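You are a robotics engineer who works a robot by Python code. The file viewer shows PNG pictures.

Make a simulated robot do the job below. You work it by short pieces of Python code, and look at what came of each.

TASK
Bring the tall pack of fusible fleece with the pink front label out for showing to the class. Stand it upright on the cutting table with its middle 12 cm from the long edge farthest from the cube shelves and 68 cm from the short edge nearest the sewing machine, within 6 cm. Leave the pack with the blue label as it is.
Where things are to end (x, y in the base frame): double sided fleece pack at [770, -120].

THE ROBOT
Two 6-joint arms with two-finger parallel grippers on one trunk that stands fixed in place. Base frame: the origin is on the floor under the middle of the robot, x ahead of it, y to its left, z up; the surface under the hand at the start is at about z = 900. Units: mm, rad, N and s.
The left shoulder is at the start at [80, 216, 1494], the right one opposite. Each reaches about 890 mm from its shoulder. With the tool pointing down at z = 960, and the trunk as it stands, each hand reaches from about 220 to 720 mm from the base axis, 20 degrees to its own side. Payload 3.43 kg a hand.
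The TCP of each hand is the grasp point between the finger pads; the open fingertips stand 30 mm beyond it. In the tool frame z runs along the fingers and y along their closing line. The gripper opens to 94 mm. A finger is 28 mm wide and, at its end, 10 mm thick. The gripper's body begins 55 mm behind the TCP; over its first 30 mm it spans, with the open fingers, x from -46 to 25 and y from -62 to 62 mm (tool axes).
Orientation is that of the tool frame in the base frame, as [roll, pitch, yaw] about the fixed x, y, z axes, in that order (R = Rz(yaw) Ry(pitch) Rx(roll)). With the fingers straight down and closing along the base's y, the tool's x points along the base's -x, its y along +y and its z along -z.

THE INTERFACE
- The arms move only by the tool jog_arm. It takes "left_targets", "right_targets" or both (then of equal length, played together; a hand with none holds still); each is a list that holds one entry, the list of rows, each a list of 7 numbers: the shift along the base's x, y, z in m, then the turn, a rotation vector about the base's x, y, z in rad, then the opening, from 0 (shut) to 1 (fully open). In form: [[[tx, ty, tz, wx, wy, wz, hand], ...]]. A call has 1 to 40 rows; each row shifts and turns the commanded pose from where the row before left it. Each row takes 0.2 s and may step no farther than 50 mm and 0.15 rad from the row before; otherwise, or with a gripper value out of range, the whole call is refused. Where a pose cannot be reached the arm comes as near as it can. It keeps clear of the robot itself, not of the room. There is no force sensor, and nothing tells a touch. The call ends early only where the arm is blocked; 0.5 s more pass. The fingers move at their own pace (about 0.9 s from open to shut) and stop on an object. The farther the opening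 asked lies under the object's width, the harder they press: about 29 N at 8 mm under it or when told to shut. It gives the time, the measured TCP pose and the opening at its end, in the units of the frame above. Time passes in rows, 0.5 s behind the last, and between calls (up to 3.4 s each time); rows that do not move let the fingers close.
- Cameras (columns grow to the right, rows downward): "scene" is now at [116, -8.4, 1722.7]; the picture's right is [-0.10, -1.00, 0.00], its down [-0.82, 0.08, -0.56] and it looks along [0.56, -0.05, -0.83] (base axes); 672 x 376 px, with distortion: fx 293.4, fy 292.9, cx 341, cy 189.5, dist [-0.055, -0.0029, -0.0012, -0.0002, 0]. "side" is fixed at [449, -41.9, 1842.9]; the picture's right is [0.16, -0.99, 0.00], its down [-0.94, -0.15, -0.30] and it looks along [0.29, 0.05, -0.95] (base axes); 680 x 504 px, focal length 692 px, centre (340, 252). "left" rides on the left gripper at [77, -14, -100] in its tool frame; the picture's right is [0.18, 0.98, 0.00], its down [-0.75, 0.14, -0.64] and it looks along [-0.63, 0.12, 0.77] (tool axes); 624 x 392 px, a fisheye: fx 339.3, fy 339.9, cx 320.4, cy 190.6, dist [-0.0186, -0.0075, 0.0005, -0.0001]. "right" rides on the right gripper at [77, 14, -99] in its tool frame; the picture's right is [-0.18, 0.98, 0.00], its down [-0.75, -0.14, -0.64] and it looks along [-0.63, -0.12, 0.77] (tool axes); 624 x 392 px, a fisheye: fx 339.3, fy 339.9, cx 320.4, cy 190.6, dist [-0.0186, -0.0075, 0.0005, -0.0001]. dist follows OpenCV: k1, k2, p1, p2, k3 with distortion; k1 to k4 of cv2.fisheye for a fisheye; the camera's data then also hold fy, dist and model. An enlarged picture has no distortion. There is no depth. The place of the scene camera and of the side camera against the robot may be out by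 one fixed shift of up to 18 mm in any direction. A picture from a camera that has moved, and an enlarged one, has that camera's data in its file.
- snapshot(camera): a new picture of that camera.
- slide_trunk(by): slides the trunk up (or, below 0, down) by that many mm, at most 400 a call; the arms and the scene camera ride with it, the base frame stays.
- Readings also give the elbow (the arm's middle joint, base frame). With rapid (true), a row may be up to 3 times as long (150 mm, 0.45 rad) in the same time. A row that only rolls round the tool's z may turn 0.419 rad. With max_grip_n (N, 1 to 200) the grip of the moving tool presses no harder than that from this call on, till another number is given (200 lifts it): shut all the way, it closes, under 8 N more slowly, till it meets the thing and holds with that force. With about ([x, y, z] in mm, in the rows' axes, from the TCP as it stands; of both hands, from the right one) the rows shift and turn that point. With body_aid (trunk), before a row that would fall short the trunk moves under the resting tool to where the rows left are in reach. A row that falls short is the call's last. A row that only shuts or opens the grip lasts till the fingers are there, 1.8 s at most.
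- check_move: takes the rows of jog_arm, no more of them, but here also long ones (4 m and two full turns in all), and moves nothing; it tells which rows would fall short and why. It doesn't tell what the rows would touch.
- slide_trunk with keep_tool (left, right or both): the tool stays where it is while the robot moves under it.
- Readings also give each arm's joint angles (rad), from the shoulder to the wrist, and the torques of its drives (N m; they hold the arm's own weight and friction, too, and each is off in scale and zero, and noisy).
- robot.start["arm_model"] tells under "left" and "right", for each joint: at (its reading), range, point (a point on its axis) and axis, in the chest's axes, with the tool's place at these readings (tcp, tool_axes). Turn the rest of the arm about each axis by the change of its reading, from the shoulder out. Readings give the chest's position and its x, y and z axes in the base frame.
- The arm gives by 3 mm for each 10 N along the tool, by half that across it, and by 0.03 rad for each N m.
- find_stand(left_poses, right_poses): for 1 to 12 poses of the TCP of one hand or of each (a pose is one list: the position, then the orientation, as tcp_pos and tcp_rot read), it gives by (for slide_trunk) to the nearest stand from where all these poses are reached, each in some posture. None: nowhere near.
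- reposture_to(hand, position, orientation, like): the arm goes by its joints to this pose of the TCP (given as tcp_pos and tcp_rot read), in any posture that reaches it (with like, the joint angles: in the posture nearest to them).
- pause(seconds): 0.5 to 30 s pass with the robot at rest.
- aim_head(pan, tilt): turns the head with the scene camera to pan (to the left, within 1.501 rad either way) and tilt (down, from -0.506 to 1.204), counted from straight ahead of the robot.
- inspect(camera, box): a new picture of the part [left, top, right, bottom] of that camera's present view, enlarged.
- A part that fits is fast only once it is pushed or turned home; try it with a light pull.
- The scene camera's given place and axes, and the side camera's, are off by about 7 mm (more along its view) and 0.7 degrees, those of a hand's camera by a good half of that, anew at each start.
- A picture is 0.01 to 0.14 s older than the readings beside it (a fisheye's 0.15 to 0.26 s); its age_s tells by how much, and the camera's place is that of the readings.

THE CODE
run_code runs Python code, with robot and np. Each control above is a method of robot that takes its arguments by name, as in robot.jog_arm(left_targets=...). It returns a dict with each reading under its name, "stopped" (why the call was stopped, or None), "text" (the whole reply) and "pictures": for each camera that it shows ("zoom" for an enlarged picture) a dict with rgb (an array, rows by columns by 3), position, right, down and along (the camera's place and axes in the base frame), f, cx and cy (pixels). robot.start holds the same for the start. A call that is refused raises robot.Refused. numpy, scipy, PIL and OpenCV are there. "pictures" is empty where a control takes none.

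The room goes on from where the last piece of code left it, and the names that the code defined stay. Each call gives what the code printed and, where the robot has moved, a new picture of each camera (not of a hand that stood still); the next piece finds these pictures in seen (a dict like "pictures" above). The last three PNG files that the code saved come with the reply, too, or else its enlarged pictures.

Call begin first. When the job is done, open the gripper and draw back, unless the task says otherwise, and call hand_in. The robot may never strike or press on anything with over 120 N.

Request:
begin()

```text
The code runs in /workdir/runs/start0.
clock: 0.0
left_tcp_pos: [682.2, 214.9, 1170.2]
left_tcp_rot: [3.141, 0.0, -3.142]
left_grip_width: 94.3
left_joint angles: [0.0, 0.848, 0.0, 1.136, 0.0, -1.984, 0.0]
left_joint torques: [-1.34, 23.47, 0.0, 7.26, 0.33, -0.2, 0.12]
left_elbow: [375.4, 214.9, 1279.7]
right_tcp_pos: [682.4, -215.5, 1161.6]
right_tcp_rot: [-3.141, 0.0, 3.14]
right_grip_width: 93.9
right_joint angles: [0.0, 0.841, 0.0, 1.124, 0.0, -1.965, 0.0]
right_joint torques: [0.06, 16.36, 0.45, 3.34, 0.24, -0.33, -0.36]
right_elbow: [372.0, -215.6, 1279.1]
trunk travel left (down, up): [-825.0, 15.0]
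chest position: [0.6, -1.4, 1493.7]
chest axes: [[1.0, 0.0, -0.0003], [0.0, 1.0, 0.0], [0.0003, 0.0, 1.0]]
head pan, tilt: [-0.098, 0.976]
at 0 s; pictures: scene, right, left, side
```

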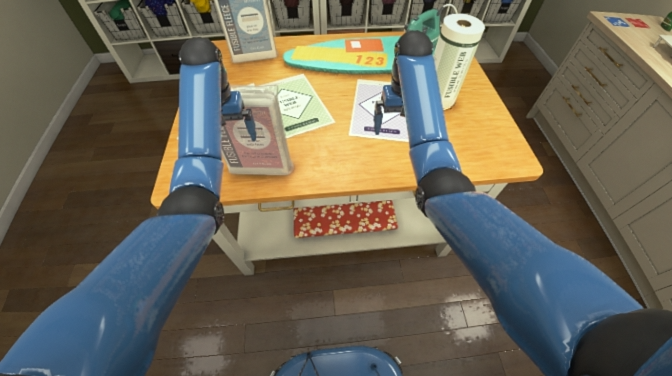

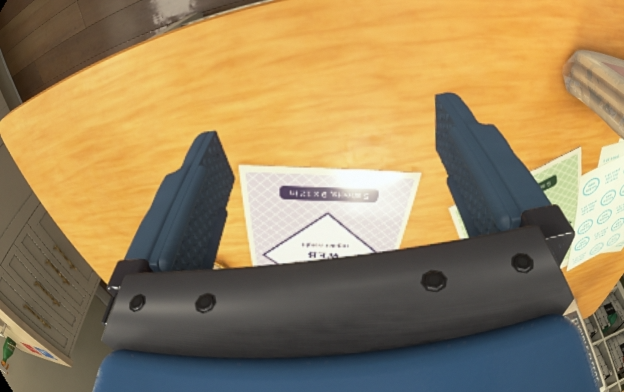

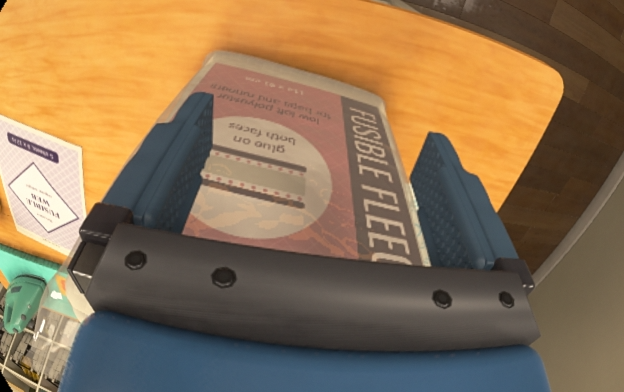

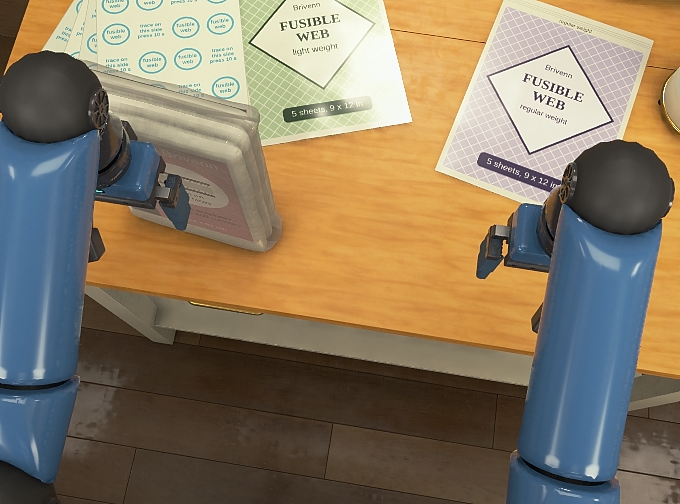

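```python
print(robot.start.keys())
for k,v in robot.start['pictures'].items():
    print(k,{a:b for a,b in v.items() if a!='rgb'})
print(robot.start['arm_model'])
r=robot.inspect(camera='scene',box=[170,0,370,200])
r=robot.inspect(camera='side',box=[60,20,340,280])
```

```text
dict_keys(['stopped', 'text', 'clock', 'left_tcp_pos', 'left_tcp_rot', 'left_grip_width', 'left_joint angles', 'left_joint torques', 'left_elbow', 'right_tcp_pos', 'right_tcp_rot', 'right_grip_width', 'right_joint angles', 'right_joint torques', 'right_elbow', 'trunk travel left (down, up)', 'chest position', 'chest axes', 'head pan, tilt', 'pictures', 'arm_model'])
scene {'position': array([ 116. ,   -8.4, 1722.7]), 'right': array([-0.0974, -0.9952,  0.    ]), 'down': array([-0.8243,  0.0806, -0.5603]), 'along': array([ 0.5577, -0.0546, -0.8283]), 'f': 293.4, 'cx': 341.0, 'cy': 189.5, 'fy': 292.9, 'dist': array([-0.055 , -0.0029, -0.0012, -0.0002,  0.    ]), 'model': 'radial', 'age_s': 0.046}
right {'position': array([ 604.6, -201.5, 1262.4]), 'right': array([1.854e-01, 9.827e-01, 5.000e-04]), 'down': array([ 0.7536, -0.1424,  0.6416]), 'along': array([ 0.6305, -0.1186, -0.7671]), 'f': 339.3, 'cx': 320.4, 'cy': 190.6, 'fy': 339.9, 'dist': array([-0.0186, -0.0075,  0.0005, -0.0001]), 'model': 'fisheye', 'age_s': 0.213}
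left {'position': array([ 604.8,  200.7, 1271. ]), 'right': array([-0.1834,  0.9831,  0.    ]), 'down': array([0.7537, 0.1405, 0.6421]), 'along': array([ 0.6312,  0.1177, -0.7666]), 'f': 339.3, 'cx': 320.4, 'cy': 190.6, 'fy': 339.9, 'dist': array([-0.0186, -0.0075,  0.0005, -0.0001]), 'model': 'fisheye', 'age_s': 0.173}
side {'position': array([ 449. ,  -41.9, 1842.9]), 'right': array([ 0.161, -0.987,  0.   ]), 'down': array([-0.942 , -0.1536, -0.2983]), 'along': array([ 0.2944,  0.048 , -0.9545]), 'f': 692.4, 'cx': 340.0, 'cy': 252.0, 'age_s': 0.088}
{'left': {'at': [0.0, 0.84858, 0.0, 1.13621, -0.00017, -1.98479, -0.00035], 'range': [[-1.8675, 1.8675], [-1.15192, 2.16421], [0.0, 0.0], [0.03491, 2.56563], [-2.86234, 2.86234], [-2.00713, 2.00713], [-3.00197, 3.00197]], 'point': [[79.4, 215.6, 102.1], [79.5, 215.6, 0.2], [161.1, 215.6, -71.6], [376.0, 215.6, -211.5], [483.9, 215.6, -204.5], [681.6, 215.6, -117.5], [681.6, 215.6, -187.5]], 'axis': [[-0.0003, 0.0, 1.0], [0.0, -1.0, 0.0], [0.0, 0.0, 0.0], [0.0, -1.0, 0.0], [-0.9154, 0.0, -0.4025], [0.0001, -1.0, -0.0001], [-0.0003, -0.0001, 1.0]], 'slides': [False, False, False, False, False, False, False], 'tcp': [681.6, 215.7, -322.5], 'tool_axes': [[-1.0, 0.0002, -0.0003], [0.0002, 1.0, 0.0001], [0.0003, 0.0001, -1.0]]}, 'right': {'at': [0.0, 0.84142, 0.0, 1.12312, 0.0, -1.96454, 0.00017], 'range': [[-1.8675, 1.8675], [-1.15192, 2.16421], [0.0, 0.0], [0.03491, 2.56563], [-2.86234, 2.86234], [-2.00713, 2.00713], [-3.00197, 3.00197]], 'point': [[79.4, -215.6, 102.1], [79.5, -215.6, 0.2], [160.6, -215.6, -72.2], [374.5, -215.6, -213.6], [482.5, -215.7, -208.7], [681.9, -215.7, -125.8], [681.9, -215.7, -195.8]], 'axis': [[0.0003, 0.0, -1.0], [0.0, -1.0, 0.0], [0.0, 0.0, 0.0], [0.0, -1.0, 0.0], [0.9233, 0.0, 0.384], [-0.0001,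 -1.0, 0.0], [0.0004, 0.0, -1.0]], 'slides': [False, False, False, False, False, False, False], 'tcp': [682.0, -215.7, -330.8], 'tool_axes': [[-1.0, 0.0002, -0.0004], [0.0002, 1.0, 0.0], [0.0004, 0.0, -1.0]]}}
at 0 s; pictures: 002_zoom.png, 003_zoom.png
```

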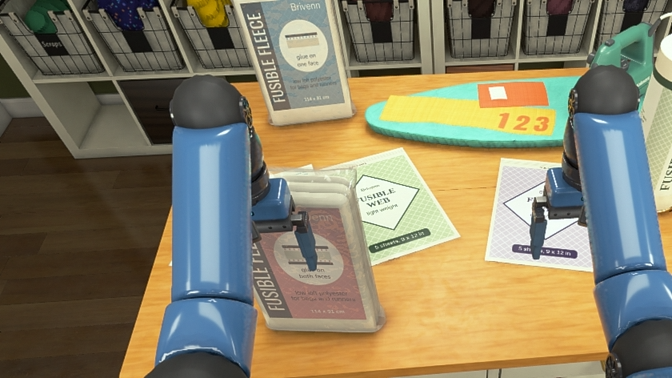

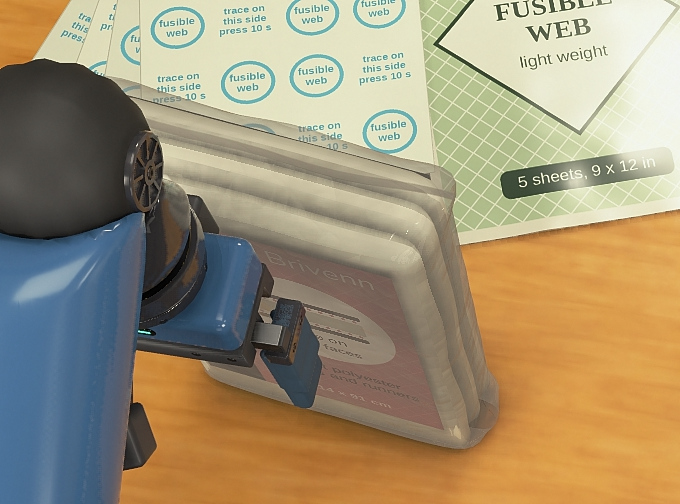

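```python
import cv2
from PIL import Image, ImageDraw
from scipy.spatial.transform import Rotation as Rot
def ray(c,u,v):
    f=c['f'];fy=c.get('fy',f)
    K=np.array([[f,0,c['cx']],[0,fy,c['cy']],[0,0,1.]])
    p=np.array([[[u,v]]],float)
    m=c.get('model')
    if m=='fisheye': q=cv2.fisheye.undistortPoints(p,K,np.array(c['dist']))[0,0]
    elif m=='radial': q=cv2.undistortPoints(p,K,np.array(c['dist']))[0,0]
    else: q=[(u-c['cx'])/f,(v-c['cy'])/fy]
    d=q[0]*np.array(c['right'])+q[1]*np.array(c['down'])+np.array(c['along'])
    return np.array(c['position']),d/np.linalg.norm(d)
def onz(c,u,v,z=900):
    o,d=ray(c,u,v);return o+d*(z-o[2])/d[2]
def proj(c,P):
    P=np.atleast_2d(np.array(P,float))-c['position']
    Q=np.stack([P@c['right'],P@c['down'],P@c['along']],1)
    f=c['f'];fy=c.get('fy',f)
    K=np.array([[f,0,c['cx']],[0,fy,c['cy']],[0,0,1.]])
    m=c.get('model')
    if m=='fisheye': return cv2.fisheye.projectPoints(Q[None],np.zeros(3),np.zeros(3),K,np.array(c['dist']))[0][0]
    return cv2.projectPoints(Q,np.zeros(3),np.zeros(3),K,np.array(c['dist']) if m=='radial' else None)[0][:,0]
def tri(*obs):
    A=np.zeros((3,3));b=np.zeros(3);rs=[]
    for c,u,v in obs:
        o,d=ray(c,u,v);M=np.eye(3)-np.outer(d,d);A+=M;b+=M@o;rs.append((o,M))
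    p=np.linalg.solve(A,b)
    return p.round(1),[round(float(np.linalg.norm(M@(p-o))),1) for o,M in rs]
P0=robot.start['pictures']
np.set_printoptions(precision=3,suppress=True)
sc,sd=P0['scene'],P0['side']
print('table near corners',onz(sc,151,204),onz(sc,543,175))
print('table near edge side',onz(sd,85,281),onz(sd,680,374))
print('pack bottom',onz(sc,228,173),onz(sc,288,175),onz(sd,268,251),onz(sd,140,218), onz(sd,282,232))
print('top front right',tri((sc,272,99),(sd,229,146)))
print('top back right',tri((sc,276,87),(sd,258,110)))
print('bottom front right',tri((sc,288,175),(sd,266,251),(P0['left'],215,52)))
print('purple sheet corner',tri((sc,349,135),(sd,436,170),(P0['right'],421,172)))
print(onz(sc,349,135),onz(sd,436,170),onz(P0['right'],421,172))
```

```text
table near corners [672.827 577.459 900.   ] [ 661.129 -794.161  900.   ]
table near edge side [639.777 353.071 900.   ] [ 643.261 -476.082  900.   ]
pack bottom [779.248 329.617 900.   ] [749.226 116.451 900.   ] [724.752 107.19  900.   ] [744.106 299.842 900.   ] [756.151  92.788 900.   ]
top front right (array([ 716. ,  105.1, 1254.5]), [1.7, 1.7])
top back right (array([ 756.1,   90.5, 1258.1]), [3.7, 3.7])
bottom front right (array([716.5, 108.6, 937.5]), [3.6, 5.4, 2.6])
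purple sheet corner (array([ 876.8, -115.8,  932.5]), [9.4, 5.0, 8.7])
[ 921.318 -118.411  900.   ] [ 888.338 -114.379  900.   ] [ 895.471 -115.532  900.   ]
at 0 s; pictures: none, as the robot has not moved
```

```python
def rows(d=(0,0,0),w=(0,0,0),g=1.0,step=30,astep=0.1,n=None):
    d=np.array(d,float);w=np.array(w,float)
    if n is None: n=max(1,int(np.ceil(max(np.linalg.norm(d)/step,np.linalg.norm(w)/astep))))
    return [list(d/n/1000)+list(w/n)+[g] for _ in range(n)]
def show(r):
    for k in ['stopped','clock','left_tcp_pos','left_tcp_rot','left_grip_width','left_joint angles','right_tcp_pos','right_tcp_rot','right_grip_width','right_joint angles','chest position']:
        print(k,r.get(k))
L=rows((-120,0,0))
print(robot.check_move(left_targets=[L+rows((0,0,160))])['text'])
r=robot.jog_arm(left_targets=[L]);show(r)
```

```text
left hand would fall short: row 1, 2, 3, 4, 5, 6, 7, 8, 9, 10 (row 1: joint 5 at its end (1 is at the shoulder); short by 21.0 mm and 0.0 rad; no clear posture reaches the last pose from here; with body_aid the robot looks for a place from which the rows are in reach)
stopped None
clock 0.8
left_tcp_pos [674.4, 216.0, 1170.0]
left_tcp_rot [3.141, 0.0, -3.142]
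left_grip_width 94.3
left_joint angles [0.0, 0.819, 0.0, 1.189, 0.0, -2.009, 0.0]
right_tcp_pos [682.4, -215.6, 1161.7]
right_tcp_rot [-3.141, 0.0, 3.14]
right_grip_width 93.9
right_joint angles [0.0, 0.841, 0.0, 1.124, 0.0, -1.965, 0.0]
chest position [0.7, -1.4, 1493.7]
at 1 s; pictures: scene, left, side
```

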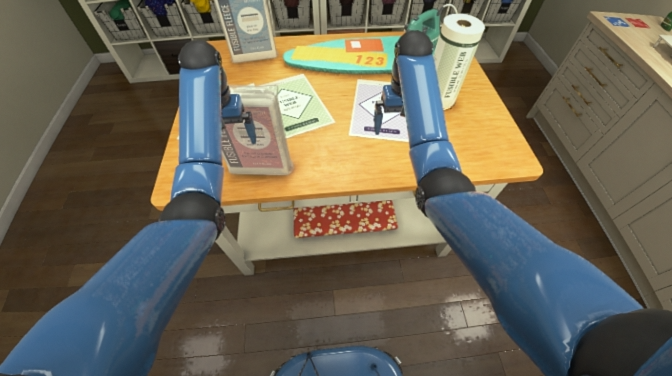

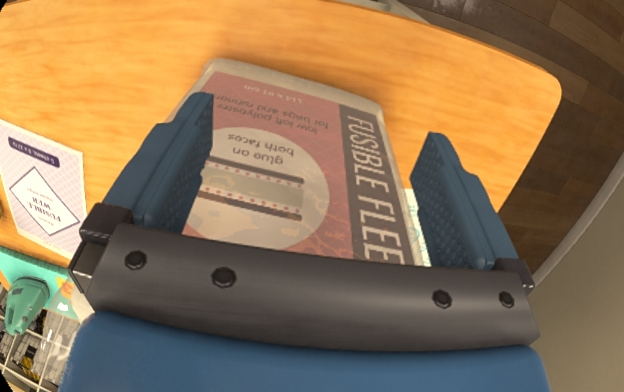

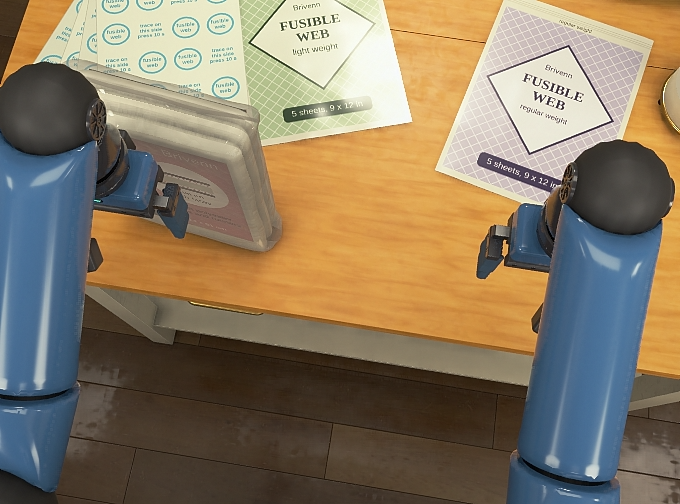

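```python
AM=robot.start['arm_model']
def fk(hand,q,chest=np.array([0.6,-1.4,1493.7])):
    m=AM[hand];T=np.eye(4);pts=[]
    for i in range(7):
        a=np.array(m['axis'][i]);p=np.array(m['point'][i])
        pts.append(T[:3,:3]@p+T[:3,3]+chest)
        if np.linalg.norm(a)<.5: continue
        R=Rot.from_rotvec(a/np.linalg.norm(a)*(q[i]-m['at'][i])).as_matrix()
        Ti=np.eye(4);Ti[:3,:3]=R;Ti[:3,3]=p-R@p;T=T@Ti
    return T[:3,:3]@np.array(m['tcp'])+T[:3,3]+chest, T[:3,:3]@np.array(m['tool_axes']).T, np.array(pts)
print(fk('left',r['left_joint angles'])[:2])
L=rows((-130,0,0),(0,-0.7,0),n=8)
c=robot.check_move(left_targets=[L]);print(c['text'])
L2=rows((-30,200,150),(0,-0.5,0),n=8)
c=robot.check_move(left_targets=[L+L2]);print(c['text'])
```

```text
(array([ 673.34 ,  214.268, 1169.591]), array([[-1.   , -0.   , -0.001],
       [-0.   ,  1.   , -0.   ],
       [ 0.001, -0.   , -1.   ]]))
every row is in reach
every row is in reach
at 1 s; pictures: scene, side
```

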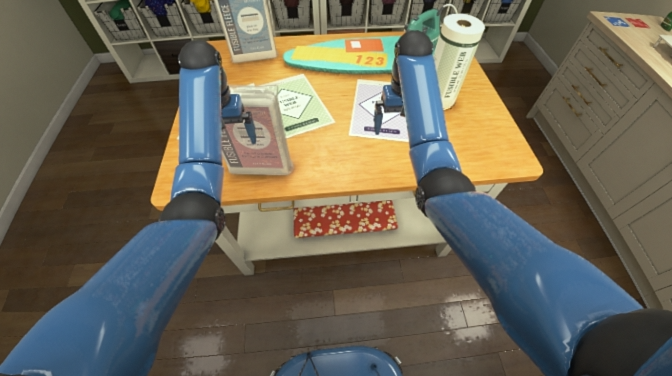

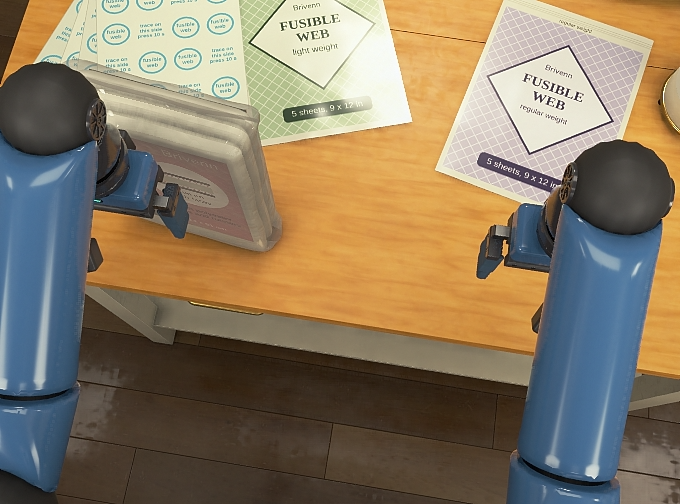

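```python
r=robot.jog_arm(left_targets=[L]);show(r)
```

```text
stopped None
clock 3.6
left_tcp_pos [543.5, 216.4, 1170.1]
left_tcp_rot [3.136, 0.701, 3.139]
left_grip_width 94.3
left_joint angles [0.0, 0.103, 0.0, 2.22, -0.002, -1.623, -0.002]
right_tcp_pos [682.0, -215.6, 1161.9]
right_tcp_rot [-3.141, 0.0, 3.14]
right_grip_width 93.9
right_joint angles [0.0, 0.841, 0.0, 1.124, 0.0, -1.965, 0.0]
chest position [0.3, -1.4, 1493.7]
at 4 s; pictures: scene, left, side
```

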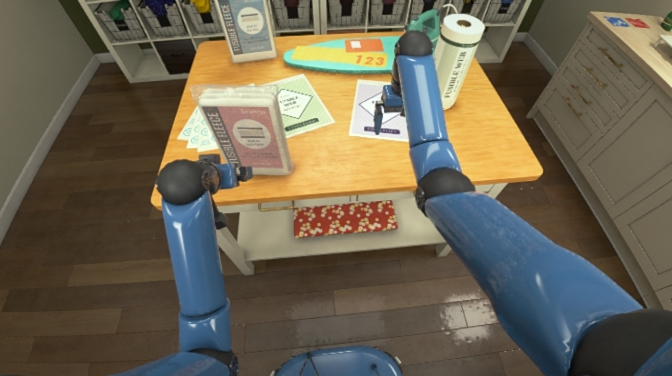

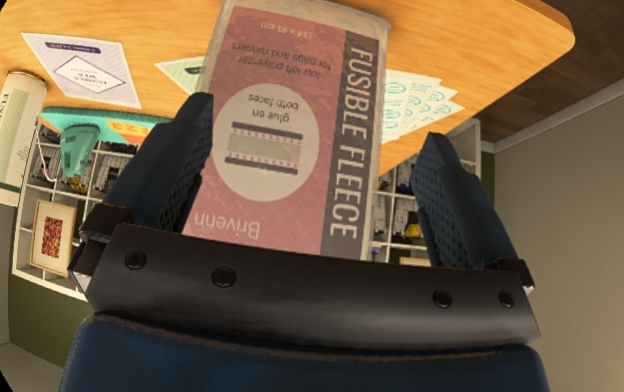

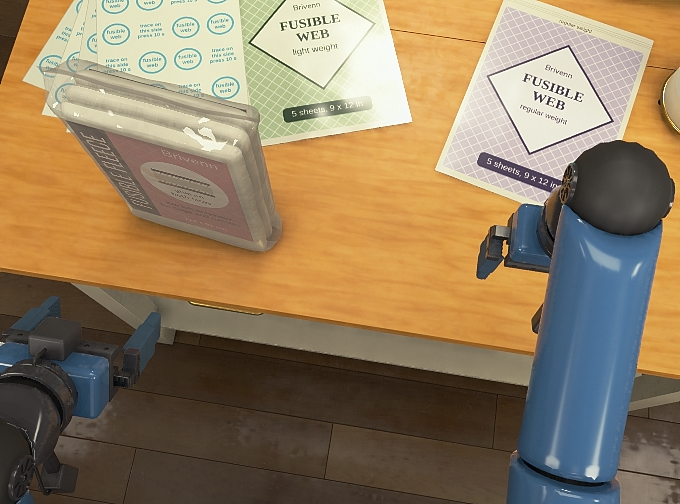

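```python
S1=dict(seen)
zs=robot.inspect(camera='scene',box=[160,70,340,190])['pictures']['zoom']
zd=robot.inspect(camera='side',box=[20,40,310,270])['pictures']['zoom']
zl=robot.inspect(camera='left',box=[150,0,450,260])['pictures']['zoom']
for z in (zs,zd,zl): print({a:b for a,b in z.items() if a!='rgb'},z['rgb'].shape)
```

```text
{'position': array([ 115.6,   -8.3, 1722.7]), 'right': array([-0.097, -0.995,  0.   ]), 'down': array([-0.824,  0.081, -0.561]), 'along': array([ 0.558, -0.055, -0.828]), 'f': 892.4, 'cx': 621.7, 'cy': 375.4, 'age_s': 0.038} (378, 672, 3)
{'position': array([ 449. ,  -41.9, 1842.9]), 'right': array([ 0.161, -0.987,  0.   ]), 'down': array([-0.942, -0.154, -0.298]), 'along': array([ 0.294,  0.048, -0.955]), 'f': 1517.2, 'cx': 723.5, 'cy': 464.6, 'age_s': 0.08} (504, 680, 3)
{'position': array([ 421.6,  201. , 1197.3]), 'right': array([-0.141,  0.983, -0.116]), 'down': array([0.163, 0.139, 0.977]), 'along': array([ 0.977,  0.118, -0.179]), 'f': 568.2, 'cx': 362.1, 'cy': 449.2, 'age_s': 0.199} (624, 624, 3)
at 4 s; pictures: 012_zoom.png, 013_zoom.png, 014_zoom.png
```

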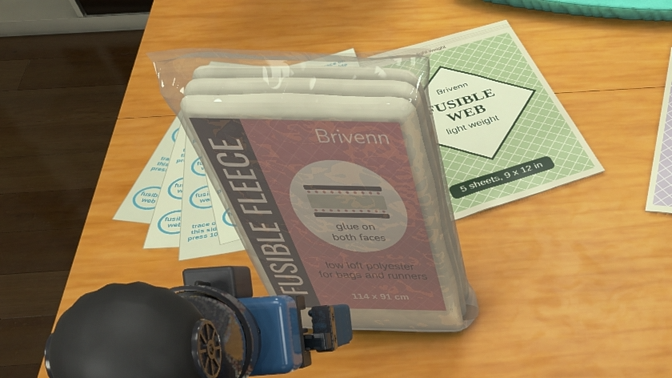

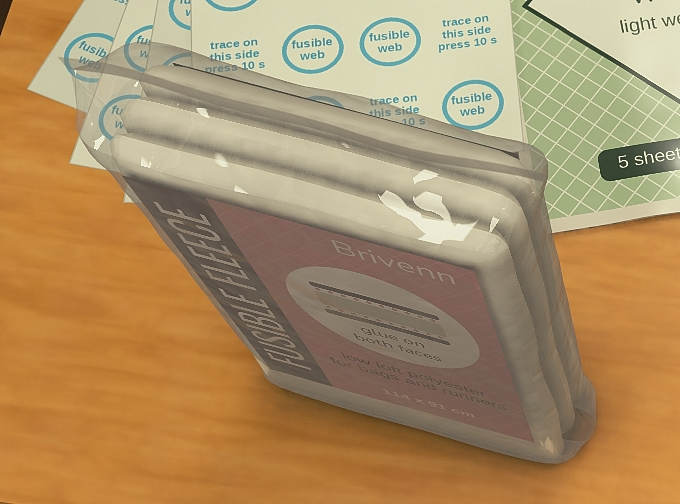

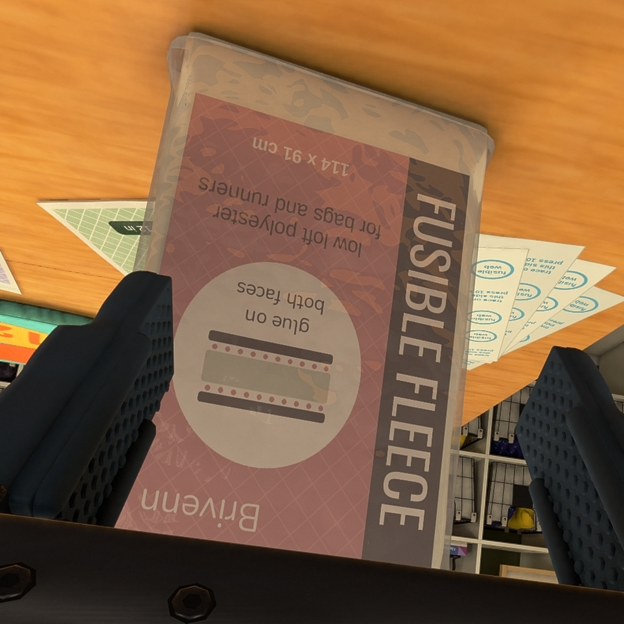

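```python
print('label br',tri((zs,446,311),(zd,533,442),(zl,194,93)), tri((zd,533,442),(zl,194,93)),tri((zs,446,311),(zl,194,93)))
print('label pink bl',tri((zs,322,307),(zd,331,386),(zl,410,158)))
print('label tr',tri((zs,401,122),(zd,473,265)))
print('label tl',tri((zs,189,118),(zd,127,178)))
print('green corner',tri((zs,605,172),(S1['side'],412,122),(zl,37,201)))
print('sheet corner',tri((zs,113,219),(zd,27,91),(zl,626,300)))
print('purple',tri((S1['left'],121,42),(P0['right'],239,165)), tri((S1['left'],121,42),(P0['right'],421,172)),tri((S1['left'],121,42),(S1['side'],436,170)))
for z in (900,915,930):
    print(z,'bottom front',onz(zl,190,33,z),onz(zl,487,128,z),onz(zd,556,465,z),onz(zd,272,390,z),onz(zd,598,415,z))
print('bag top', tri((zs,151,56),(zd,58,58)),tri((zs,430,53),(zd,546,176)))
```

```text
label br (array([718.9, 119.9, 961.1]), [9.6, 2.3, 7.6]) (array([717.4, 119.2, 954.2]), [2.1, 2.1]) (array([729.1, 119.4, 952.2]), [8.2, 8.2])
label pink bl (array([735. , 250.3, 962.3]), [11.3, 3.0, 8.9])
label tr (array([ 708.9,  112.9, 1236. ]), [1.5, 1.5])
label tl (array([ 724.7,  278. , 1239. ]), [6.4, 6.4])
green corner (array([959.7, -70.3, 913.1]), [13.8, 5.3, 9.3])
sheet corner (array([931.8, 525.3, 918.4]), [15.7, 7.2, 11.9])
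purple (array([ 960.3, -303.7,  812.8]), [111.2, 111.2]) (array([ 889.4, -117.9,  903.6]), [2.7, 2.7]) (array([ 884.9, -115.2,  904.7]), [1.7, 1.7])
900 bottom front [732.778 103.773 900.   ] [756.761 301.494 900.   ] [721.996 113.105 900.   ] [742.762 308.511 900.   ] [760.268  92.501 900.   ]
915 bottom front [717.078 108.678 915.   ] [739.851 296.423 915.   ] [717.653 110.639 915.   ] [738.088 302.937 915.   ] [755.316  90.363 915.   ]
930 bottom front [701.378 113.584 930.   ] [722.941 291.353 930.   ] [713.31  108.173 930.   ] [733.415 297.362 930.   ] [750.364  88.225 930.   ]
bag top (array([ 759.1,  302.1, 1274.6]), [4.1, 4.1]) (array([ 733.9,   81.1, 1280.9]), [2.4, 2.4])
at 4 s; pictures: none, as the robot has not moved
```

```python
def Rof(rpy): return Rot.from_euler('xyz',rpy).as_matrix()
def side_R(deg):
    a=np.radians(deg);z=np.array([np.sin(a),np.cos(a),0]);x=np.array([0,0,1.]);return np.stack([x,np.cross(z,x),z],1)
def rpy(R): return list(Rot.from_matrix(R).as_euler('xyz'))
def path(p0,R0,p1,R1,g=1.0,step=30,astep=0.1,n=None):
    w=Rot.from_matrix(R1@R0.T).as_rotvec()
    return rows(np.array(p1,float)-np.array(p0,float),w,g,step,astep,n)
def U(deg): return side_R(deg)[:,2]
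pick=np.array([766,200,1160.])-60*U(6.5); place=np.array([770,-120,1160.])-60*U(10)
print(pick,place)
fs=robot.find_stand(right_poses=[list(pick)+rpy(side_R(6.5)),list(pick+[0,0,40])+rpy(side_R(6.5)),list(place)+rpy(side_R(10)),list(place-100*U(10))+rpy(side_R(10))])
print(fs['text'])
pR=np.array(r['right_tcp_pos']);RR=Rof(r['right_tcp_rot'])
pL=np.array(r['left_tcp_pos']);RL=Rof(r['left_tcp_rot'])
Rm=Rot.from_rotvec([0,-0.6,0]).as_matrix()@RR
pm=np.array([720,-216,1200.])
A=path(pR,RR,pm,Rm)+path(pm,Rm,[700,-70,1430],side_R(6.5))
print(len(A),robot.check_move(right_targets=[A])['text'])
B=rows((-20,40,170),(0,-0.3,0),n=len(A))
print(robot.check_move(left_targets=[B])['text'])
```

```text
[ 759.208  140.386 1160.   ] [ 759.581 -179.088 1160.   ]
solution.py:74: UserWarning: Gimbal lock detected. Setting third angle to zero since it is not possible to uniquely determine all angles.
by: None
32 every row is in reach
every row is in reach
at 4 s; pictures: scene, side
```

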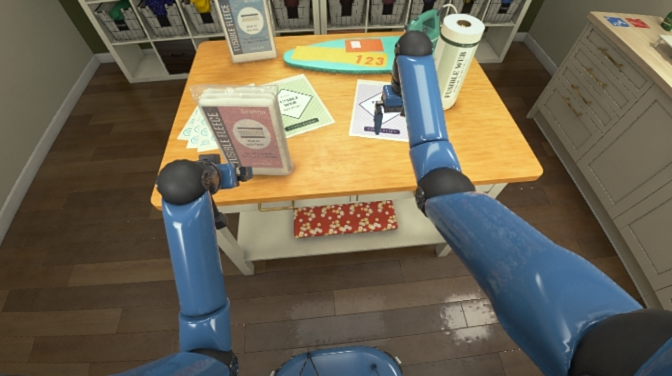

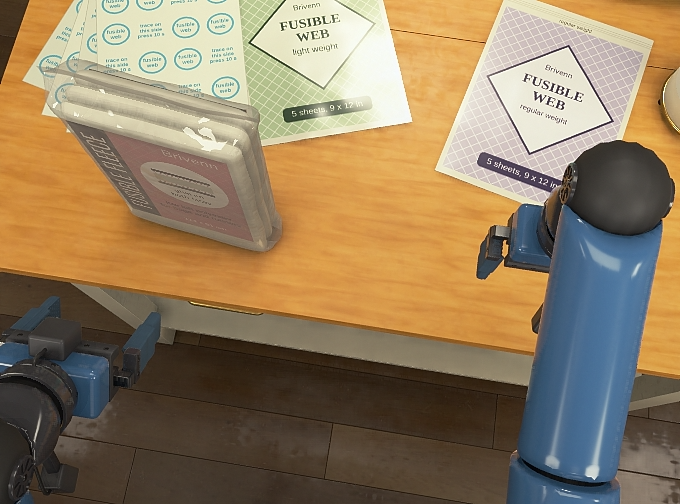

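```python
import warnings;warnings.filterwarnings('ignore')
from scipy.optimize import least_squares
def ik(hand,p,R,cz,q0):
    rg=np.array(AM[hand]['range']);idx=[0,1,3,4,5,6]
    def f(x):
        q=np.zeros(7);q[idx]=x;pp,RR,_=fk(hand,q,np.array([0.6,-1.4,cz]))
        return np.r_[pp-p,300*Rot.from_matrix(RR@R.T).as_rotvec()]
    s=least_squares(f,np.array(q0)[idx],bounds=(rg[idx,0],rg[idx,1]))
    q=np.zeros(7);q[idx]=s.x
    return q,round(float(np.linalg.norm(s.fun)),1),fk(hand,q,np.array([0.6,-1.4,cz]))[2][3]
for name,p,a in [('pick',pick,6.5),('pick up',pick+[0,0,40],6.5),('place',place,10),('ret',place-100*U(10),10),('place12',np.array([770,-120,1160.])-60*U(13),13),('ret12',np.array([770,-120,1160.])-160*U(13),13)]:
    print(name,robot.find_stand(right_poses=[list(p)+rpy(side_R(a))])['text'])
    for s in (1,-1):
        print('   ',ik('right',p,side_R(a),1200,[0,1.2,0,.5,s*1.5,-s*1.3,0.]),ik('right',p,side_R(a),1200,[0,1.2,0,.5,s*1.5,s*1.3,0.]))
```

```text
pick by: None
    (array([-0.23 ,  1.256,  0.   ,  0.546,  1.489, -1.237,  1.816]), 0.0, array([ 426.823, -135.711, 1123.308])) (array([-0.229,  1.494,  0.   ,  0.035,  1.586, -1.238,  1.527]), 5.3, array([ 434.773, -134.202, 1209.616]))
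    (array([-0.23 ,  1.255,  0.   ,  0.546, -1.653,  1.236, -1.325]), 0.0, array([ 426.781, -135.681, 1123.151])) (array([-0.23 ,  1.255,  0.   ,  0.546, -1.653,  1.236, -1.325]), 0.0, array([ 426.781, -135.681, 1123.151]))
pick up by: None
    (array([-0.23 ,  1.305,  0.   ,  0.566,  1.465, -1.243,  1.89 ]), 0.0, array([ 430.106, -134.942, 1141.051])) (array([-0.229,  1.554,  0.   ,  0.035,  1.565, -1.24 ,  1.59 ]), 6.3, array([ 433.62 , -134.539, 1231.195]))
    (array([-0.23 ,  1.305,  0.   ,  0.567, -1.677,  1.243, -1.251]), 0.0, array([ 430.074, -134.909, 1140.901])) (array([-0.23 ,  1.305,  0.   ,  0.567, -1.677,  1.243, -1.251]), 0.0, array([ 430.074, -134.909, 1140.901]))
place by: None
    (array([ 0.249,  1.191,  0.   ,  0.683,  1.593, -1.642,  1.875]), 0.0, array([ 419.661, -303.436, 1100.381])) (array([ 0.249,  1.494,  0.   ,  0.035,  1.568, -1.669,  1.529]), 12.8, array([ 433.116, -306.63 , 1209.322]))
    (array([ 0.249,  1.191,  0.   ,  0.684, -1.548,  1.642, -1.266]), 0.0, array([ 419.635, -303.401, 1100.262])) (array([ 0.249,  1.191,  0.   ,  0.684, -1.548,  1.642, -1.266]), 0.0, array([ 419.635, -303.401, 1100.262]))
ret by: None
    (array([ 0.397,  1.314,  0.   ,  0.422,  1.608, -1.79 ,  1.74 ]), 0.0, array([ 412.157, -356.066, 1144.18 ])) (array([ 0.396,  1.495,  0.   ,  0.035,  1.562, -1.794,  1.529]), 0.6, array([ 416.043, -357.674, 1209.802]))
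    (array([ 0.396,  1.313,  0.   ,  0.423, -1.534,  1.79 , -1.4  ]), 0.0, array([ 412.128, -356.029, 1143.916])) (array([ 0.396,  1.313,  0.   ,  0.423, -1.534,  1.79 , -1.4  ]), 0.0, array([ 412.128, -356.029, 1143.916]))
place12 by: None
    (array([ 0.25 ,  1.119,  0.   ,  0.835,  1.58 , -1.593,  1.955]), 0.0, array([ 411.744, -301.785, 1075.458])) (array([ 0.25 ,  1.492,  0.   ,  0.035,  1.571, -1.639,  1.528]), 24.2, array([ 433.035, -306.994, 1208.856]))
    (array([ 0.25 ,  1.119,  0.   ,  0.835, -1.562,  1.592, -1.187]), 0.0, array([ 411.719, -301.749, 1075.368])) (array([ 0.25 ,  1.119,  0.   ,  0.835, -1.562,  1.592, -1.187]), 0.0, array([ 411.719, -301.749, 1075.368]))
ret12 by: None
    (array([ 0.402,  1.169,  0.   ,  0.73 ,  1.628, -1.737,  1.904]), 0.0, array([ 400.397, -353.261, 1092.578])) (array([ 0.402,  1.169,  0.   ,  0.73 ,  1.628, -1.737,  1.904]), 0.0, array([ 400.397, -353.261, 1092.578]))
    (array([ 0.402,  1.168,  0.   ,  0.731, -1.514,  1.737, -1.237]), 0.0, array([ 400.376, -353.225, 1092.471])) (array([ 0.402,  1.168,  0.   ,  0.731, -1.514,  1.737, -1.237]), 0.0, array([ 400.376, -353.225, 1092.471]))
at 4 s; pictures: scene, side
```

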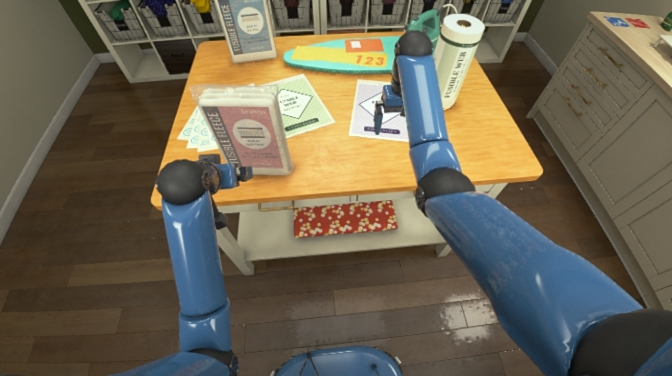

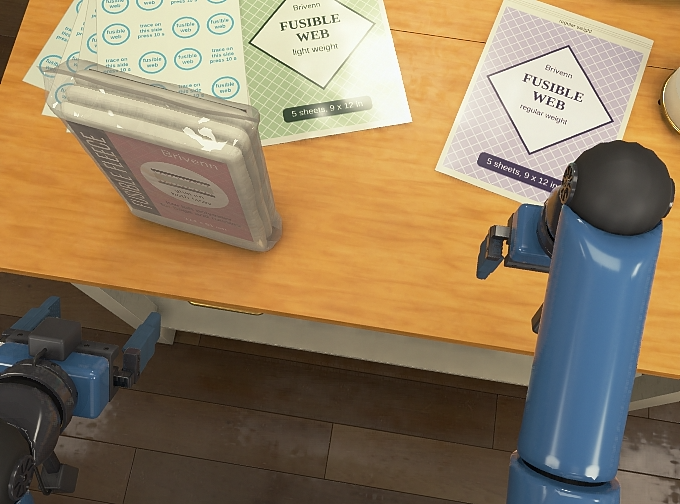

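```python
r=robot.jog_arm(left_targets=[B],right_targets=[A]);show(r)
```

```text
stopped None
clock 11.1
left_tcp_pos [525.3, 254.4, 1339.5]
left_tcp_rot [3.14, 0.999, 3.138]
left_grip_width 94.3
left_joint angles [0.143, 0.304, 0.0, 2.527, 0.126, -1.833, -0.047]
right_tcp_pos [698.2, -70.2, 1427.3]
right_tcp_rot [1.272, -1.566, -2.954]
right_grip_width 93.9
right_joint angles [0.098, 0.899, 0.0, 1.21, 1.567, -1.56, 2.103]
chest position [0.4, -1.3, 1493.7]
at 11 s; pictures: scene, right, left, side
```

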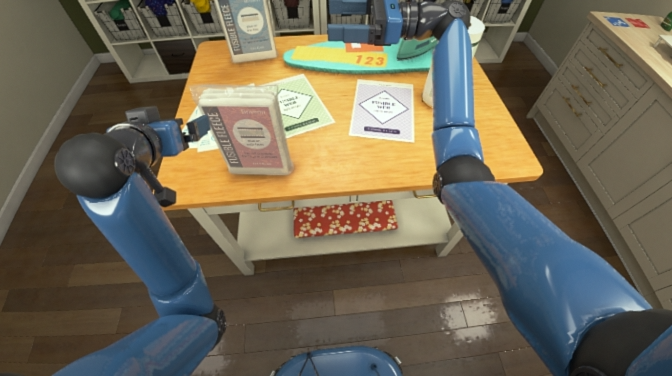

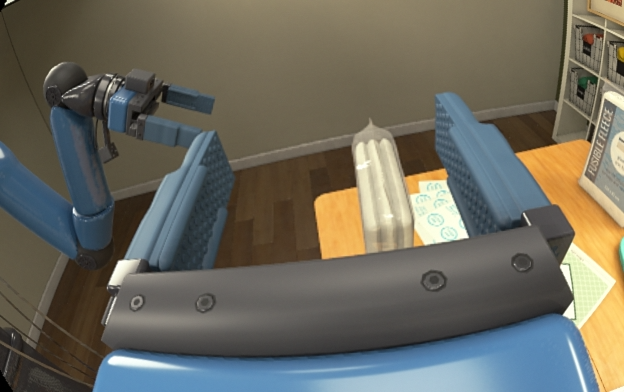

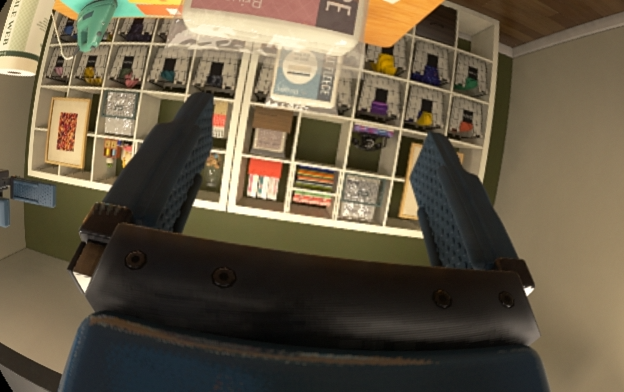

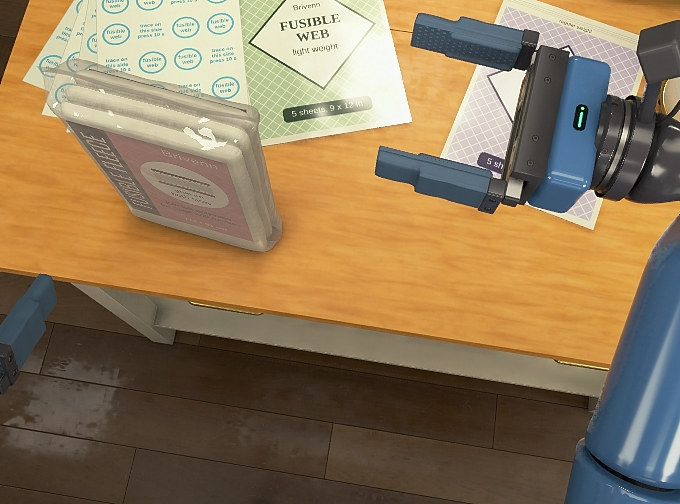

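```python
S2=dict(seen)
r=robot.slide_trunk(by=-280);show(r)
r2=robot.aim_head(pan=0.0,tilt=0.6)
pR=np.array(r['right_tcp_pos']);RR=Rof(r['right_tcp_rot']);print(RR)
pk=np.array([pick[0],pick[1],1150]);pl=np.array([770,-120,1150.])-60*U(12)
T=path(pR,RR,pk-110*U(6.5),side_R(6.5),n=3)+rows(110*U(6.5),n=4)+rows((0,0,40),n=2)+path(pk,side_R(6.5),pl,side_R(12),n=10)+rows((0,0,-40),n=2)+rows(-110*U(12),n=4)
print(robot.check_move(right_targets=[T])['text'])
```

```text
stopped None
clock 15.1
left_tcp_pos [526.6, 255.4, 1059.9]
left_tcp_rot [3.139, 1.0, 3.138]
left_grip_width 94.3
left_joint angles [0.145, 0.302, 0.0, 2.527, 0.127, -1.831, -0.047]
right_tcp_pos [698.1, -69.6, 1149.5]
right_tcp_rot [1.269, -1.564, -2.949]
right_grip_width 93.9
right_joint angles [0.098, 0.901, 0.0, 1.206, 1.567, -1.56, 2.1]
chest position [-0.8, 1.1, 1215.7]
[[-0.007  0.994  0.109]
 [-0.001 -0.109  0.994]
 [ 1.     0.006  0.002]]
every row is in reach
at 16 s; pictures: scene, right, left, side
```

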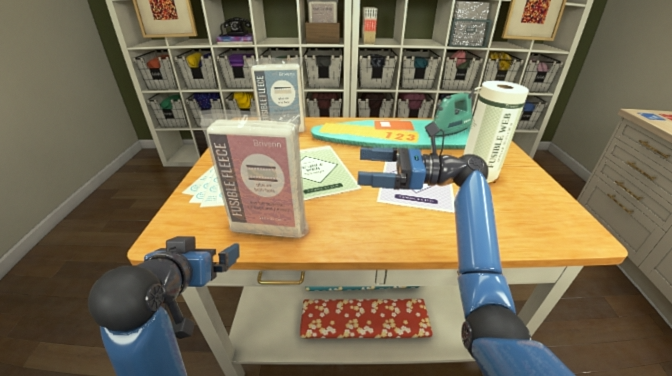

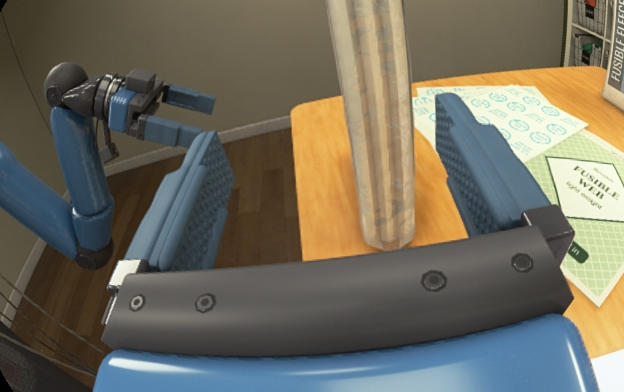

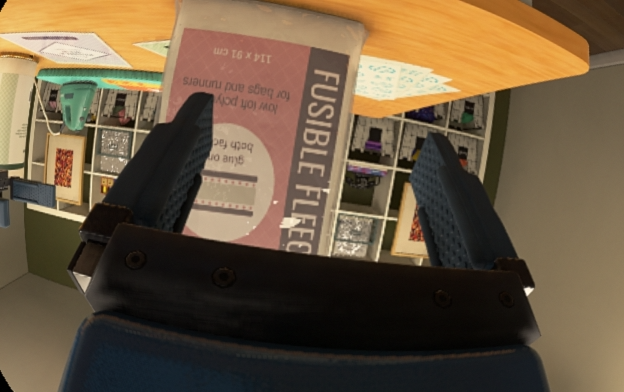

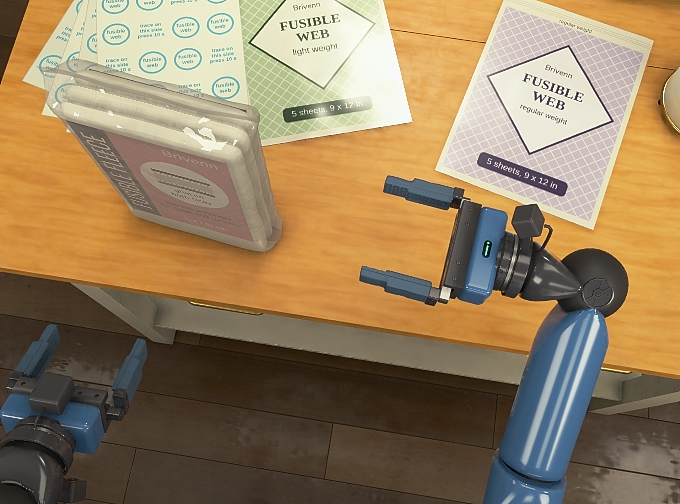

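```python
S3=dict(seen)
def tips(r,hand='right'):
    p=np.array(r[hand+'_tcp_pos']);R=Rof(r[hand+'_tcp_rot']);w=r[hand+'_grip_width']
    return [p+R@np.array([0,s*(w/2+5),30]) for s in (-1,1)]
print(tips(r2));print('side',proj(S3['side'],tips(r2)),'scene',proj(S3['scene'],tips(r2)),'right',proj(S3['right'],tips(r2)))
c=S3['right']
for uv in [(362,240),(385,251),(415,237)]: print(onz(c,*uv,904))
def ony(c,u,v,y):
    o,d=ray(c,u,v);return o+d*(y-o[1])/d[1]
for uv in [(327,2),(404,2),(341,100),(411,100),(354,190),(415,190)]: print(uv,ony(c,*uv,108))
pre=np.array([757,140,1150.])-120*U(6.5)
pR=np.array(r2['right_tcp_pos']);RR=Rof(r2['right_tcp_rot'])
r=robot.jog_arm(right_targets=[path(pR,RR,pre,side_R(6.5),step=15)]);show(r)
```

```text
[array([ 649.801,  -33.72 , 1148.519]), array([ 753.057,  -45.251, 1149.196])]
side [[363.251 268.031]
 [388.151 179.235]] scene [[357.091 183.425]
 [359.97  159.336]] right [[213.678 158.894]
 [434.627 124.135]]
[727.434 114.033 904.   ]
[751.144  88.487 904.   ]
[792.932  99.366 904.   ]
(327, 2) [ 729.989  108.    1187.85 ]
(404, 2) [ 793.696  108.    1178.955]
(341, 100) [ 727.205  108.    1098.155]
(411, 100) [ 792.793  108.    1085.367]
(354, 190) [725.965 108.    992.393]
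(415, 190) [794.784 108.    973.743]
stopped None
clock 18.3
left_tcp_pos [526.3, 254.3, 1058.1]
left_tcp_rot [3.139, 1.0, 3.138]
left_grip_width 94.3
left_joint angles [0.143, 0.298, 0.0, 2.529, 0.127, -1.829, -0.047]
right_tcp_pos [742.4, 20.1, 1148.9]
right_tcp_rot [-1.131, -1.567, -0.557]
right_grip_width 93.9
right_joint angles [-0.051, 1.04, 0.0, 0.918, 1.508, -1.417, 1.967]
chest position [-0.4, 1.0, 1215.7]
at 18 s; pictures: scene, right, side
```

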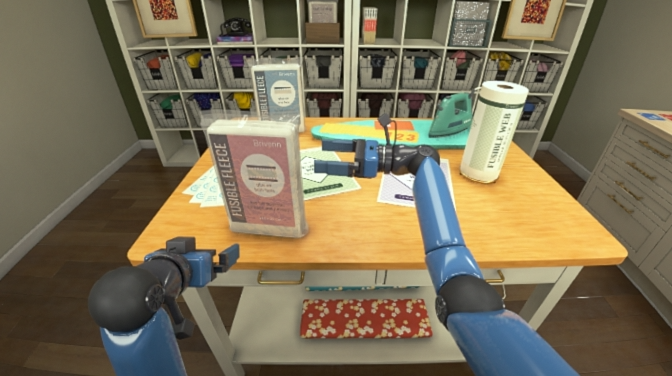

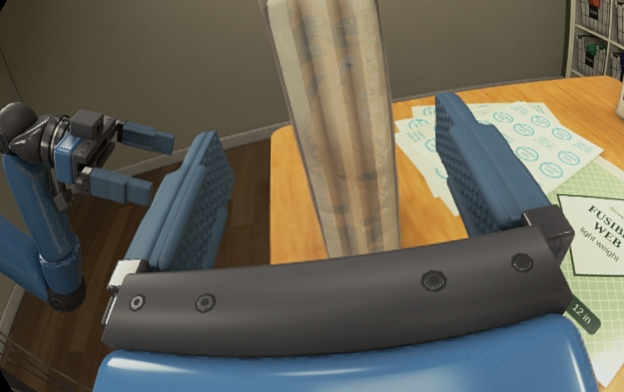

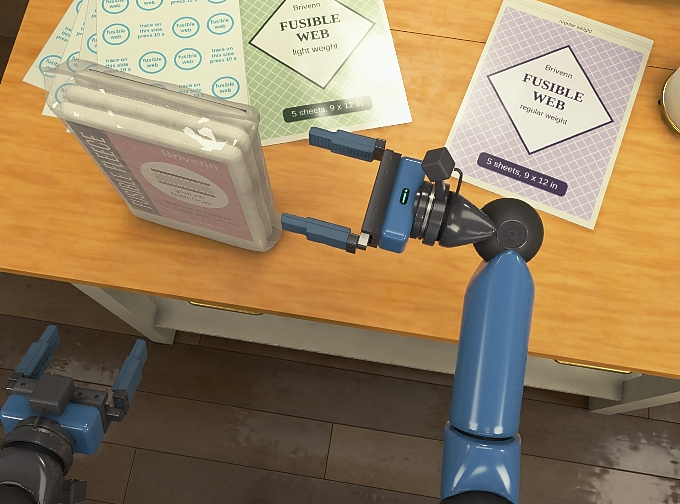

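```python
S4=dict(seen)
c=S4['right'];p=np.array(r['right_tcp_pos']);R=Rof(r['right_tcp_rot'])
def overlay(c,lines,name,scale=2):
    im=Image.fromarray(c['rgb']).resize((c['rgb'].shape[1]*scale,c['rgb'].shape[0]*scale),Image.LANCZOS);d=ImageDraw.Draw(im)
    for pts,col in lines:
        pts=np.array(pts,float);Q=np.concatenate([np.linspace(a,b,12) for a,b in zip(pts[:-1],pts[1:])])
        uv=(proj(c,Q)+0.5)*scale
        d.line([tuple(x) for x in uv],fill=col,width=1)
    im.save(name)
def T_(pts): return [p+R@np.array(x,float) for x in pts]
lines=[(T_([[14,s*47,-20],[14,s*47,30],[-14,s*47,30],[-14,s*47,-20]]),'red') for s in (-1,1)]
def box(cn,deg,w=205,t=62,z0=904,z1=1260):
    u=U(deg);n=np.array([u[1],-u[0],0]);cs=[np.array([cn[0],cn[1],0])+a*u*w/2+b*n*t/2 for a,b in [(-1,-1),(1,-1),(1,1),(-1,1),(-1,-1)]]
    Z=lambda z:np.array([0,0,z])
    return [([x+Z(z) for x in cs],'lime') for z in (z0,z1)]+[([x+Z(z0),x+Z(z1)],'lime') for x in cs[:4]]
overlay(c,lines+box((771,200),6.5),'o1.png')
overlay(S4['side'],lines+box((771,200),6.5),'o2.png')
overlay(S2['right'],box((771,200),6.5),'o3.png')
for uv in [(261,2),(378,2),(291,120),(393,120),(325,245),(400,235)]:
    q=ony(c,*uv,108);print(uv,q,R.T@(q-p))
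```

```text
(261, 2) [ 730.868  108.    1209.511] [ 60.397 -21.939  86.046]
(378, 2) [ 793.811  108.    1196.555] [47.644 40.616 93.386]
(291, 120) [ 730.292  108.    1134.007] [-15.108 -22.252  85.857]
(393, 120) [ 794.594  108.    1118.565] [-30.343  41.661  93.351]
(325, 245) [ 730.273  108.    1015.927] [-133.187  -21.865   85.664]
(400, 235) [ 794.85   108.    1006.958] [-141.948   42.299   93.201]
at 18 s; pictures: o1.png, o2.png, o3.png
```

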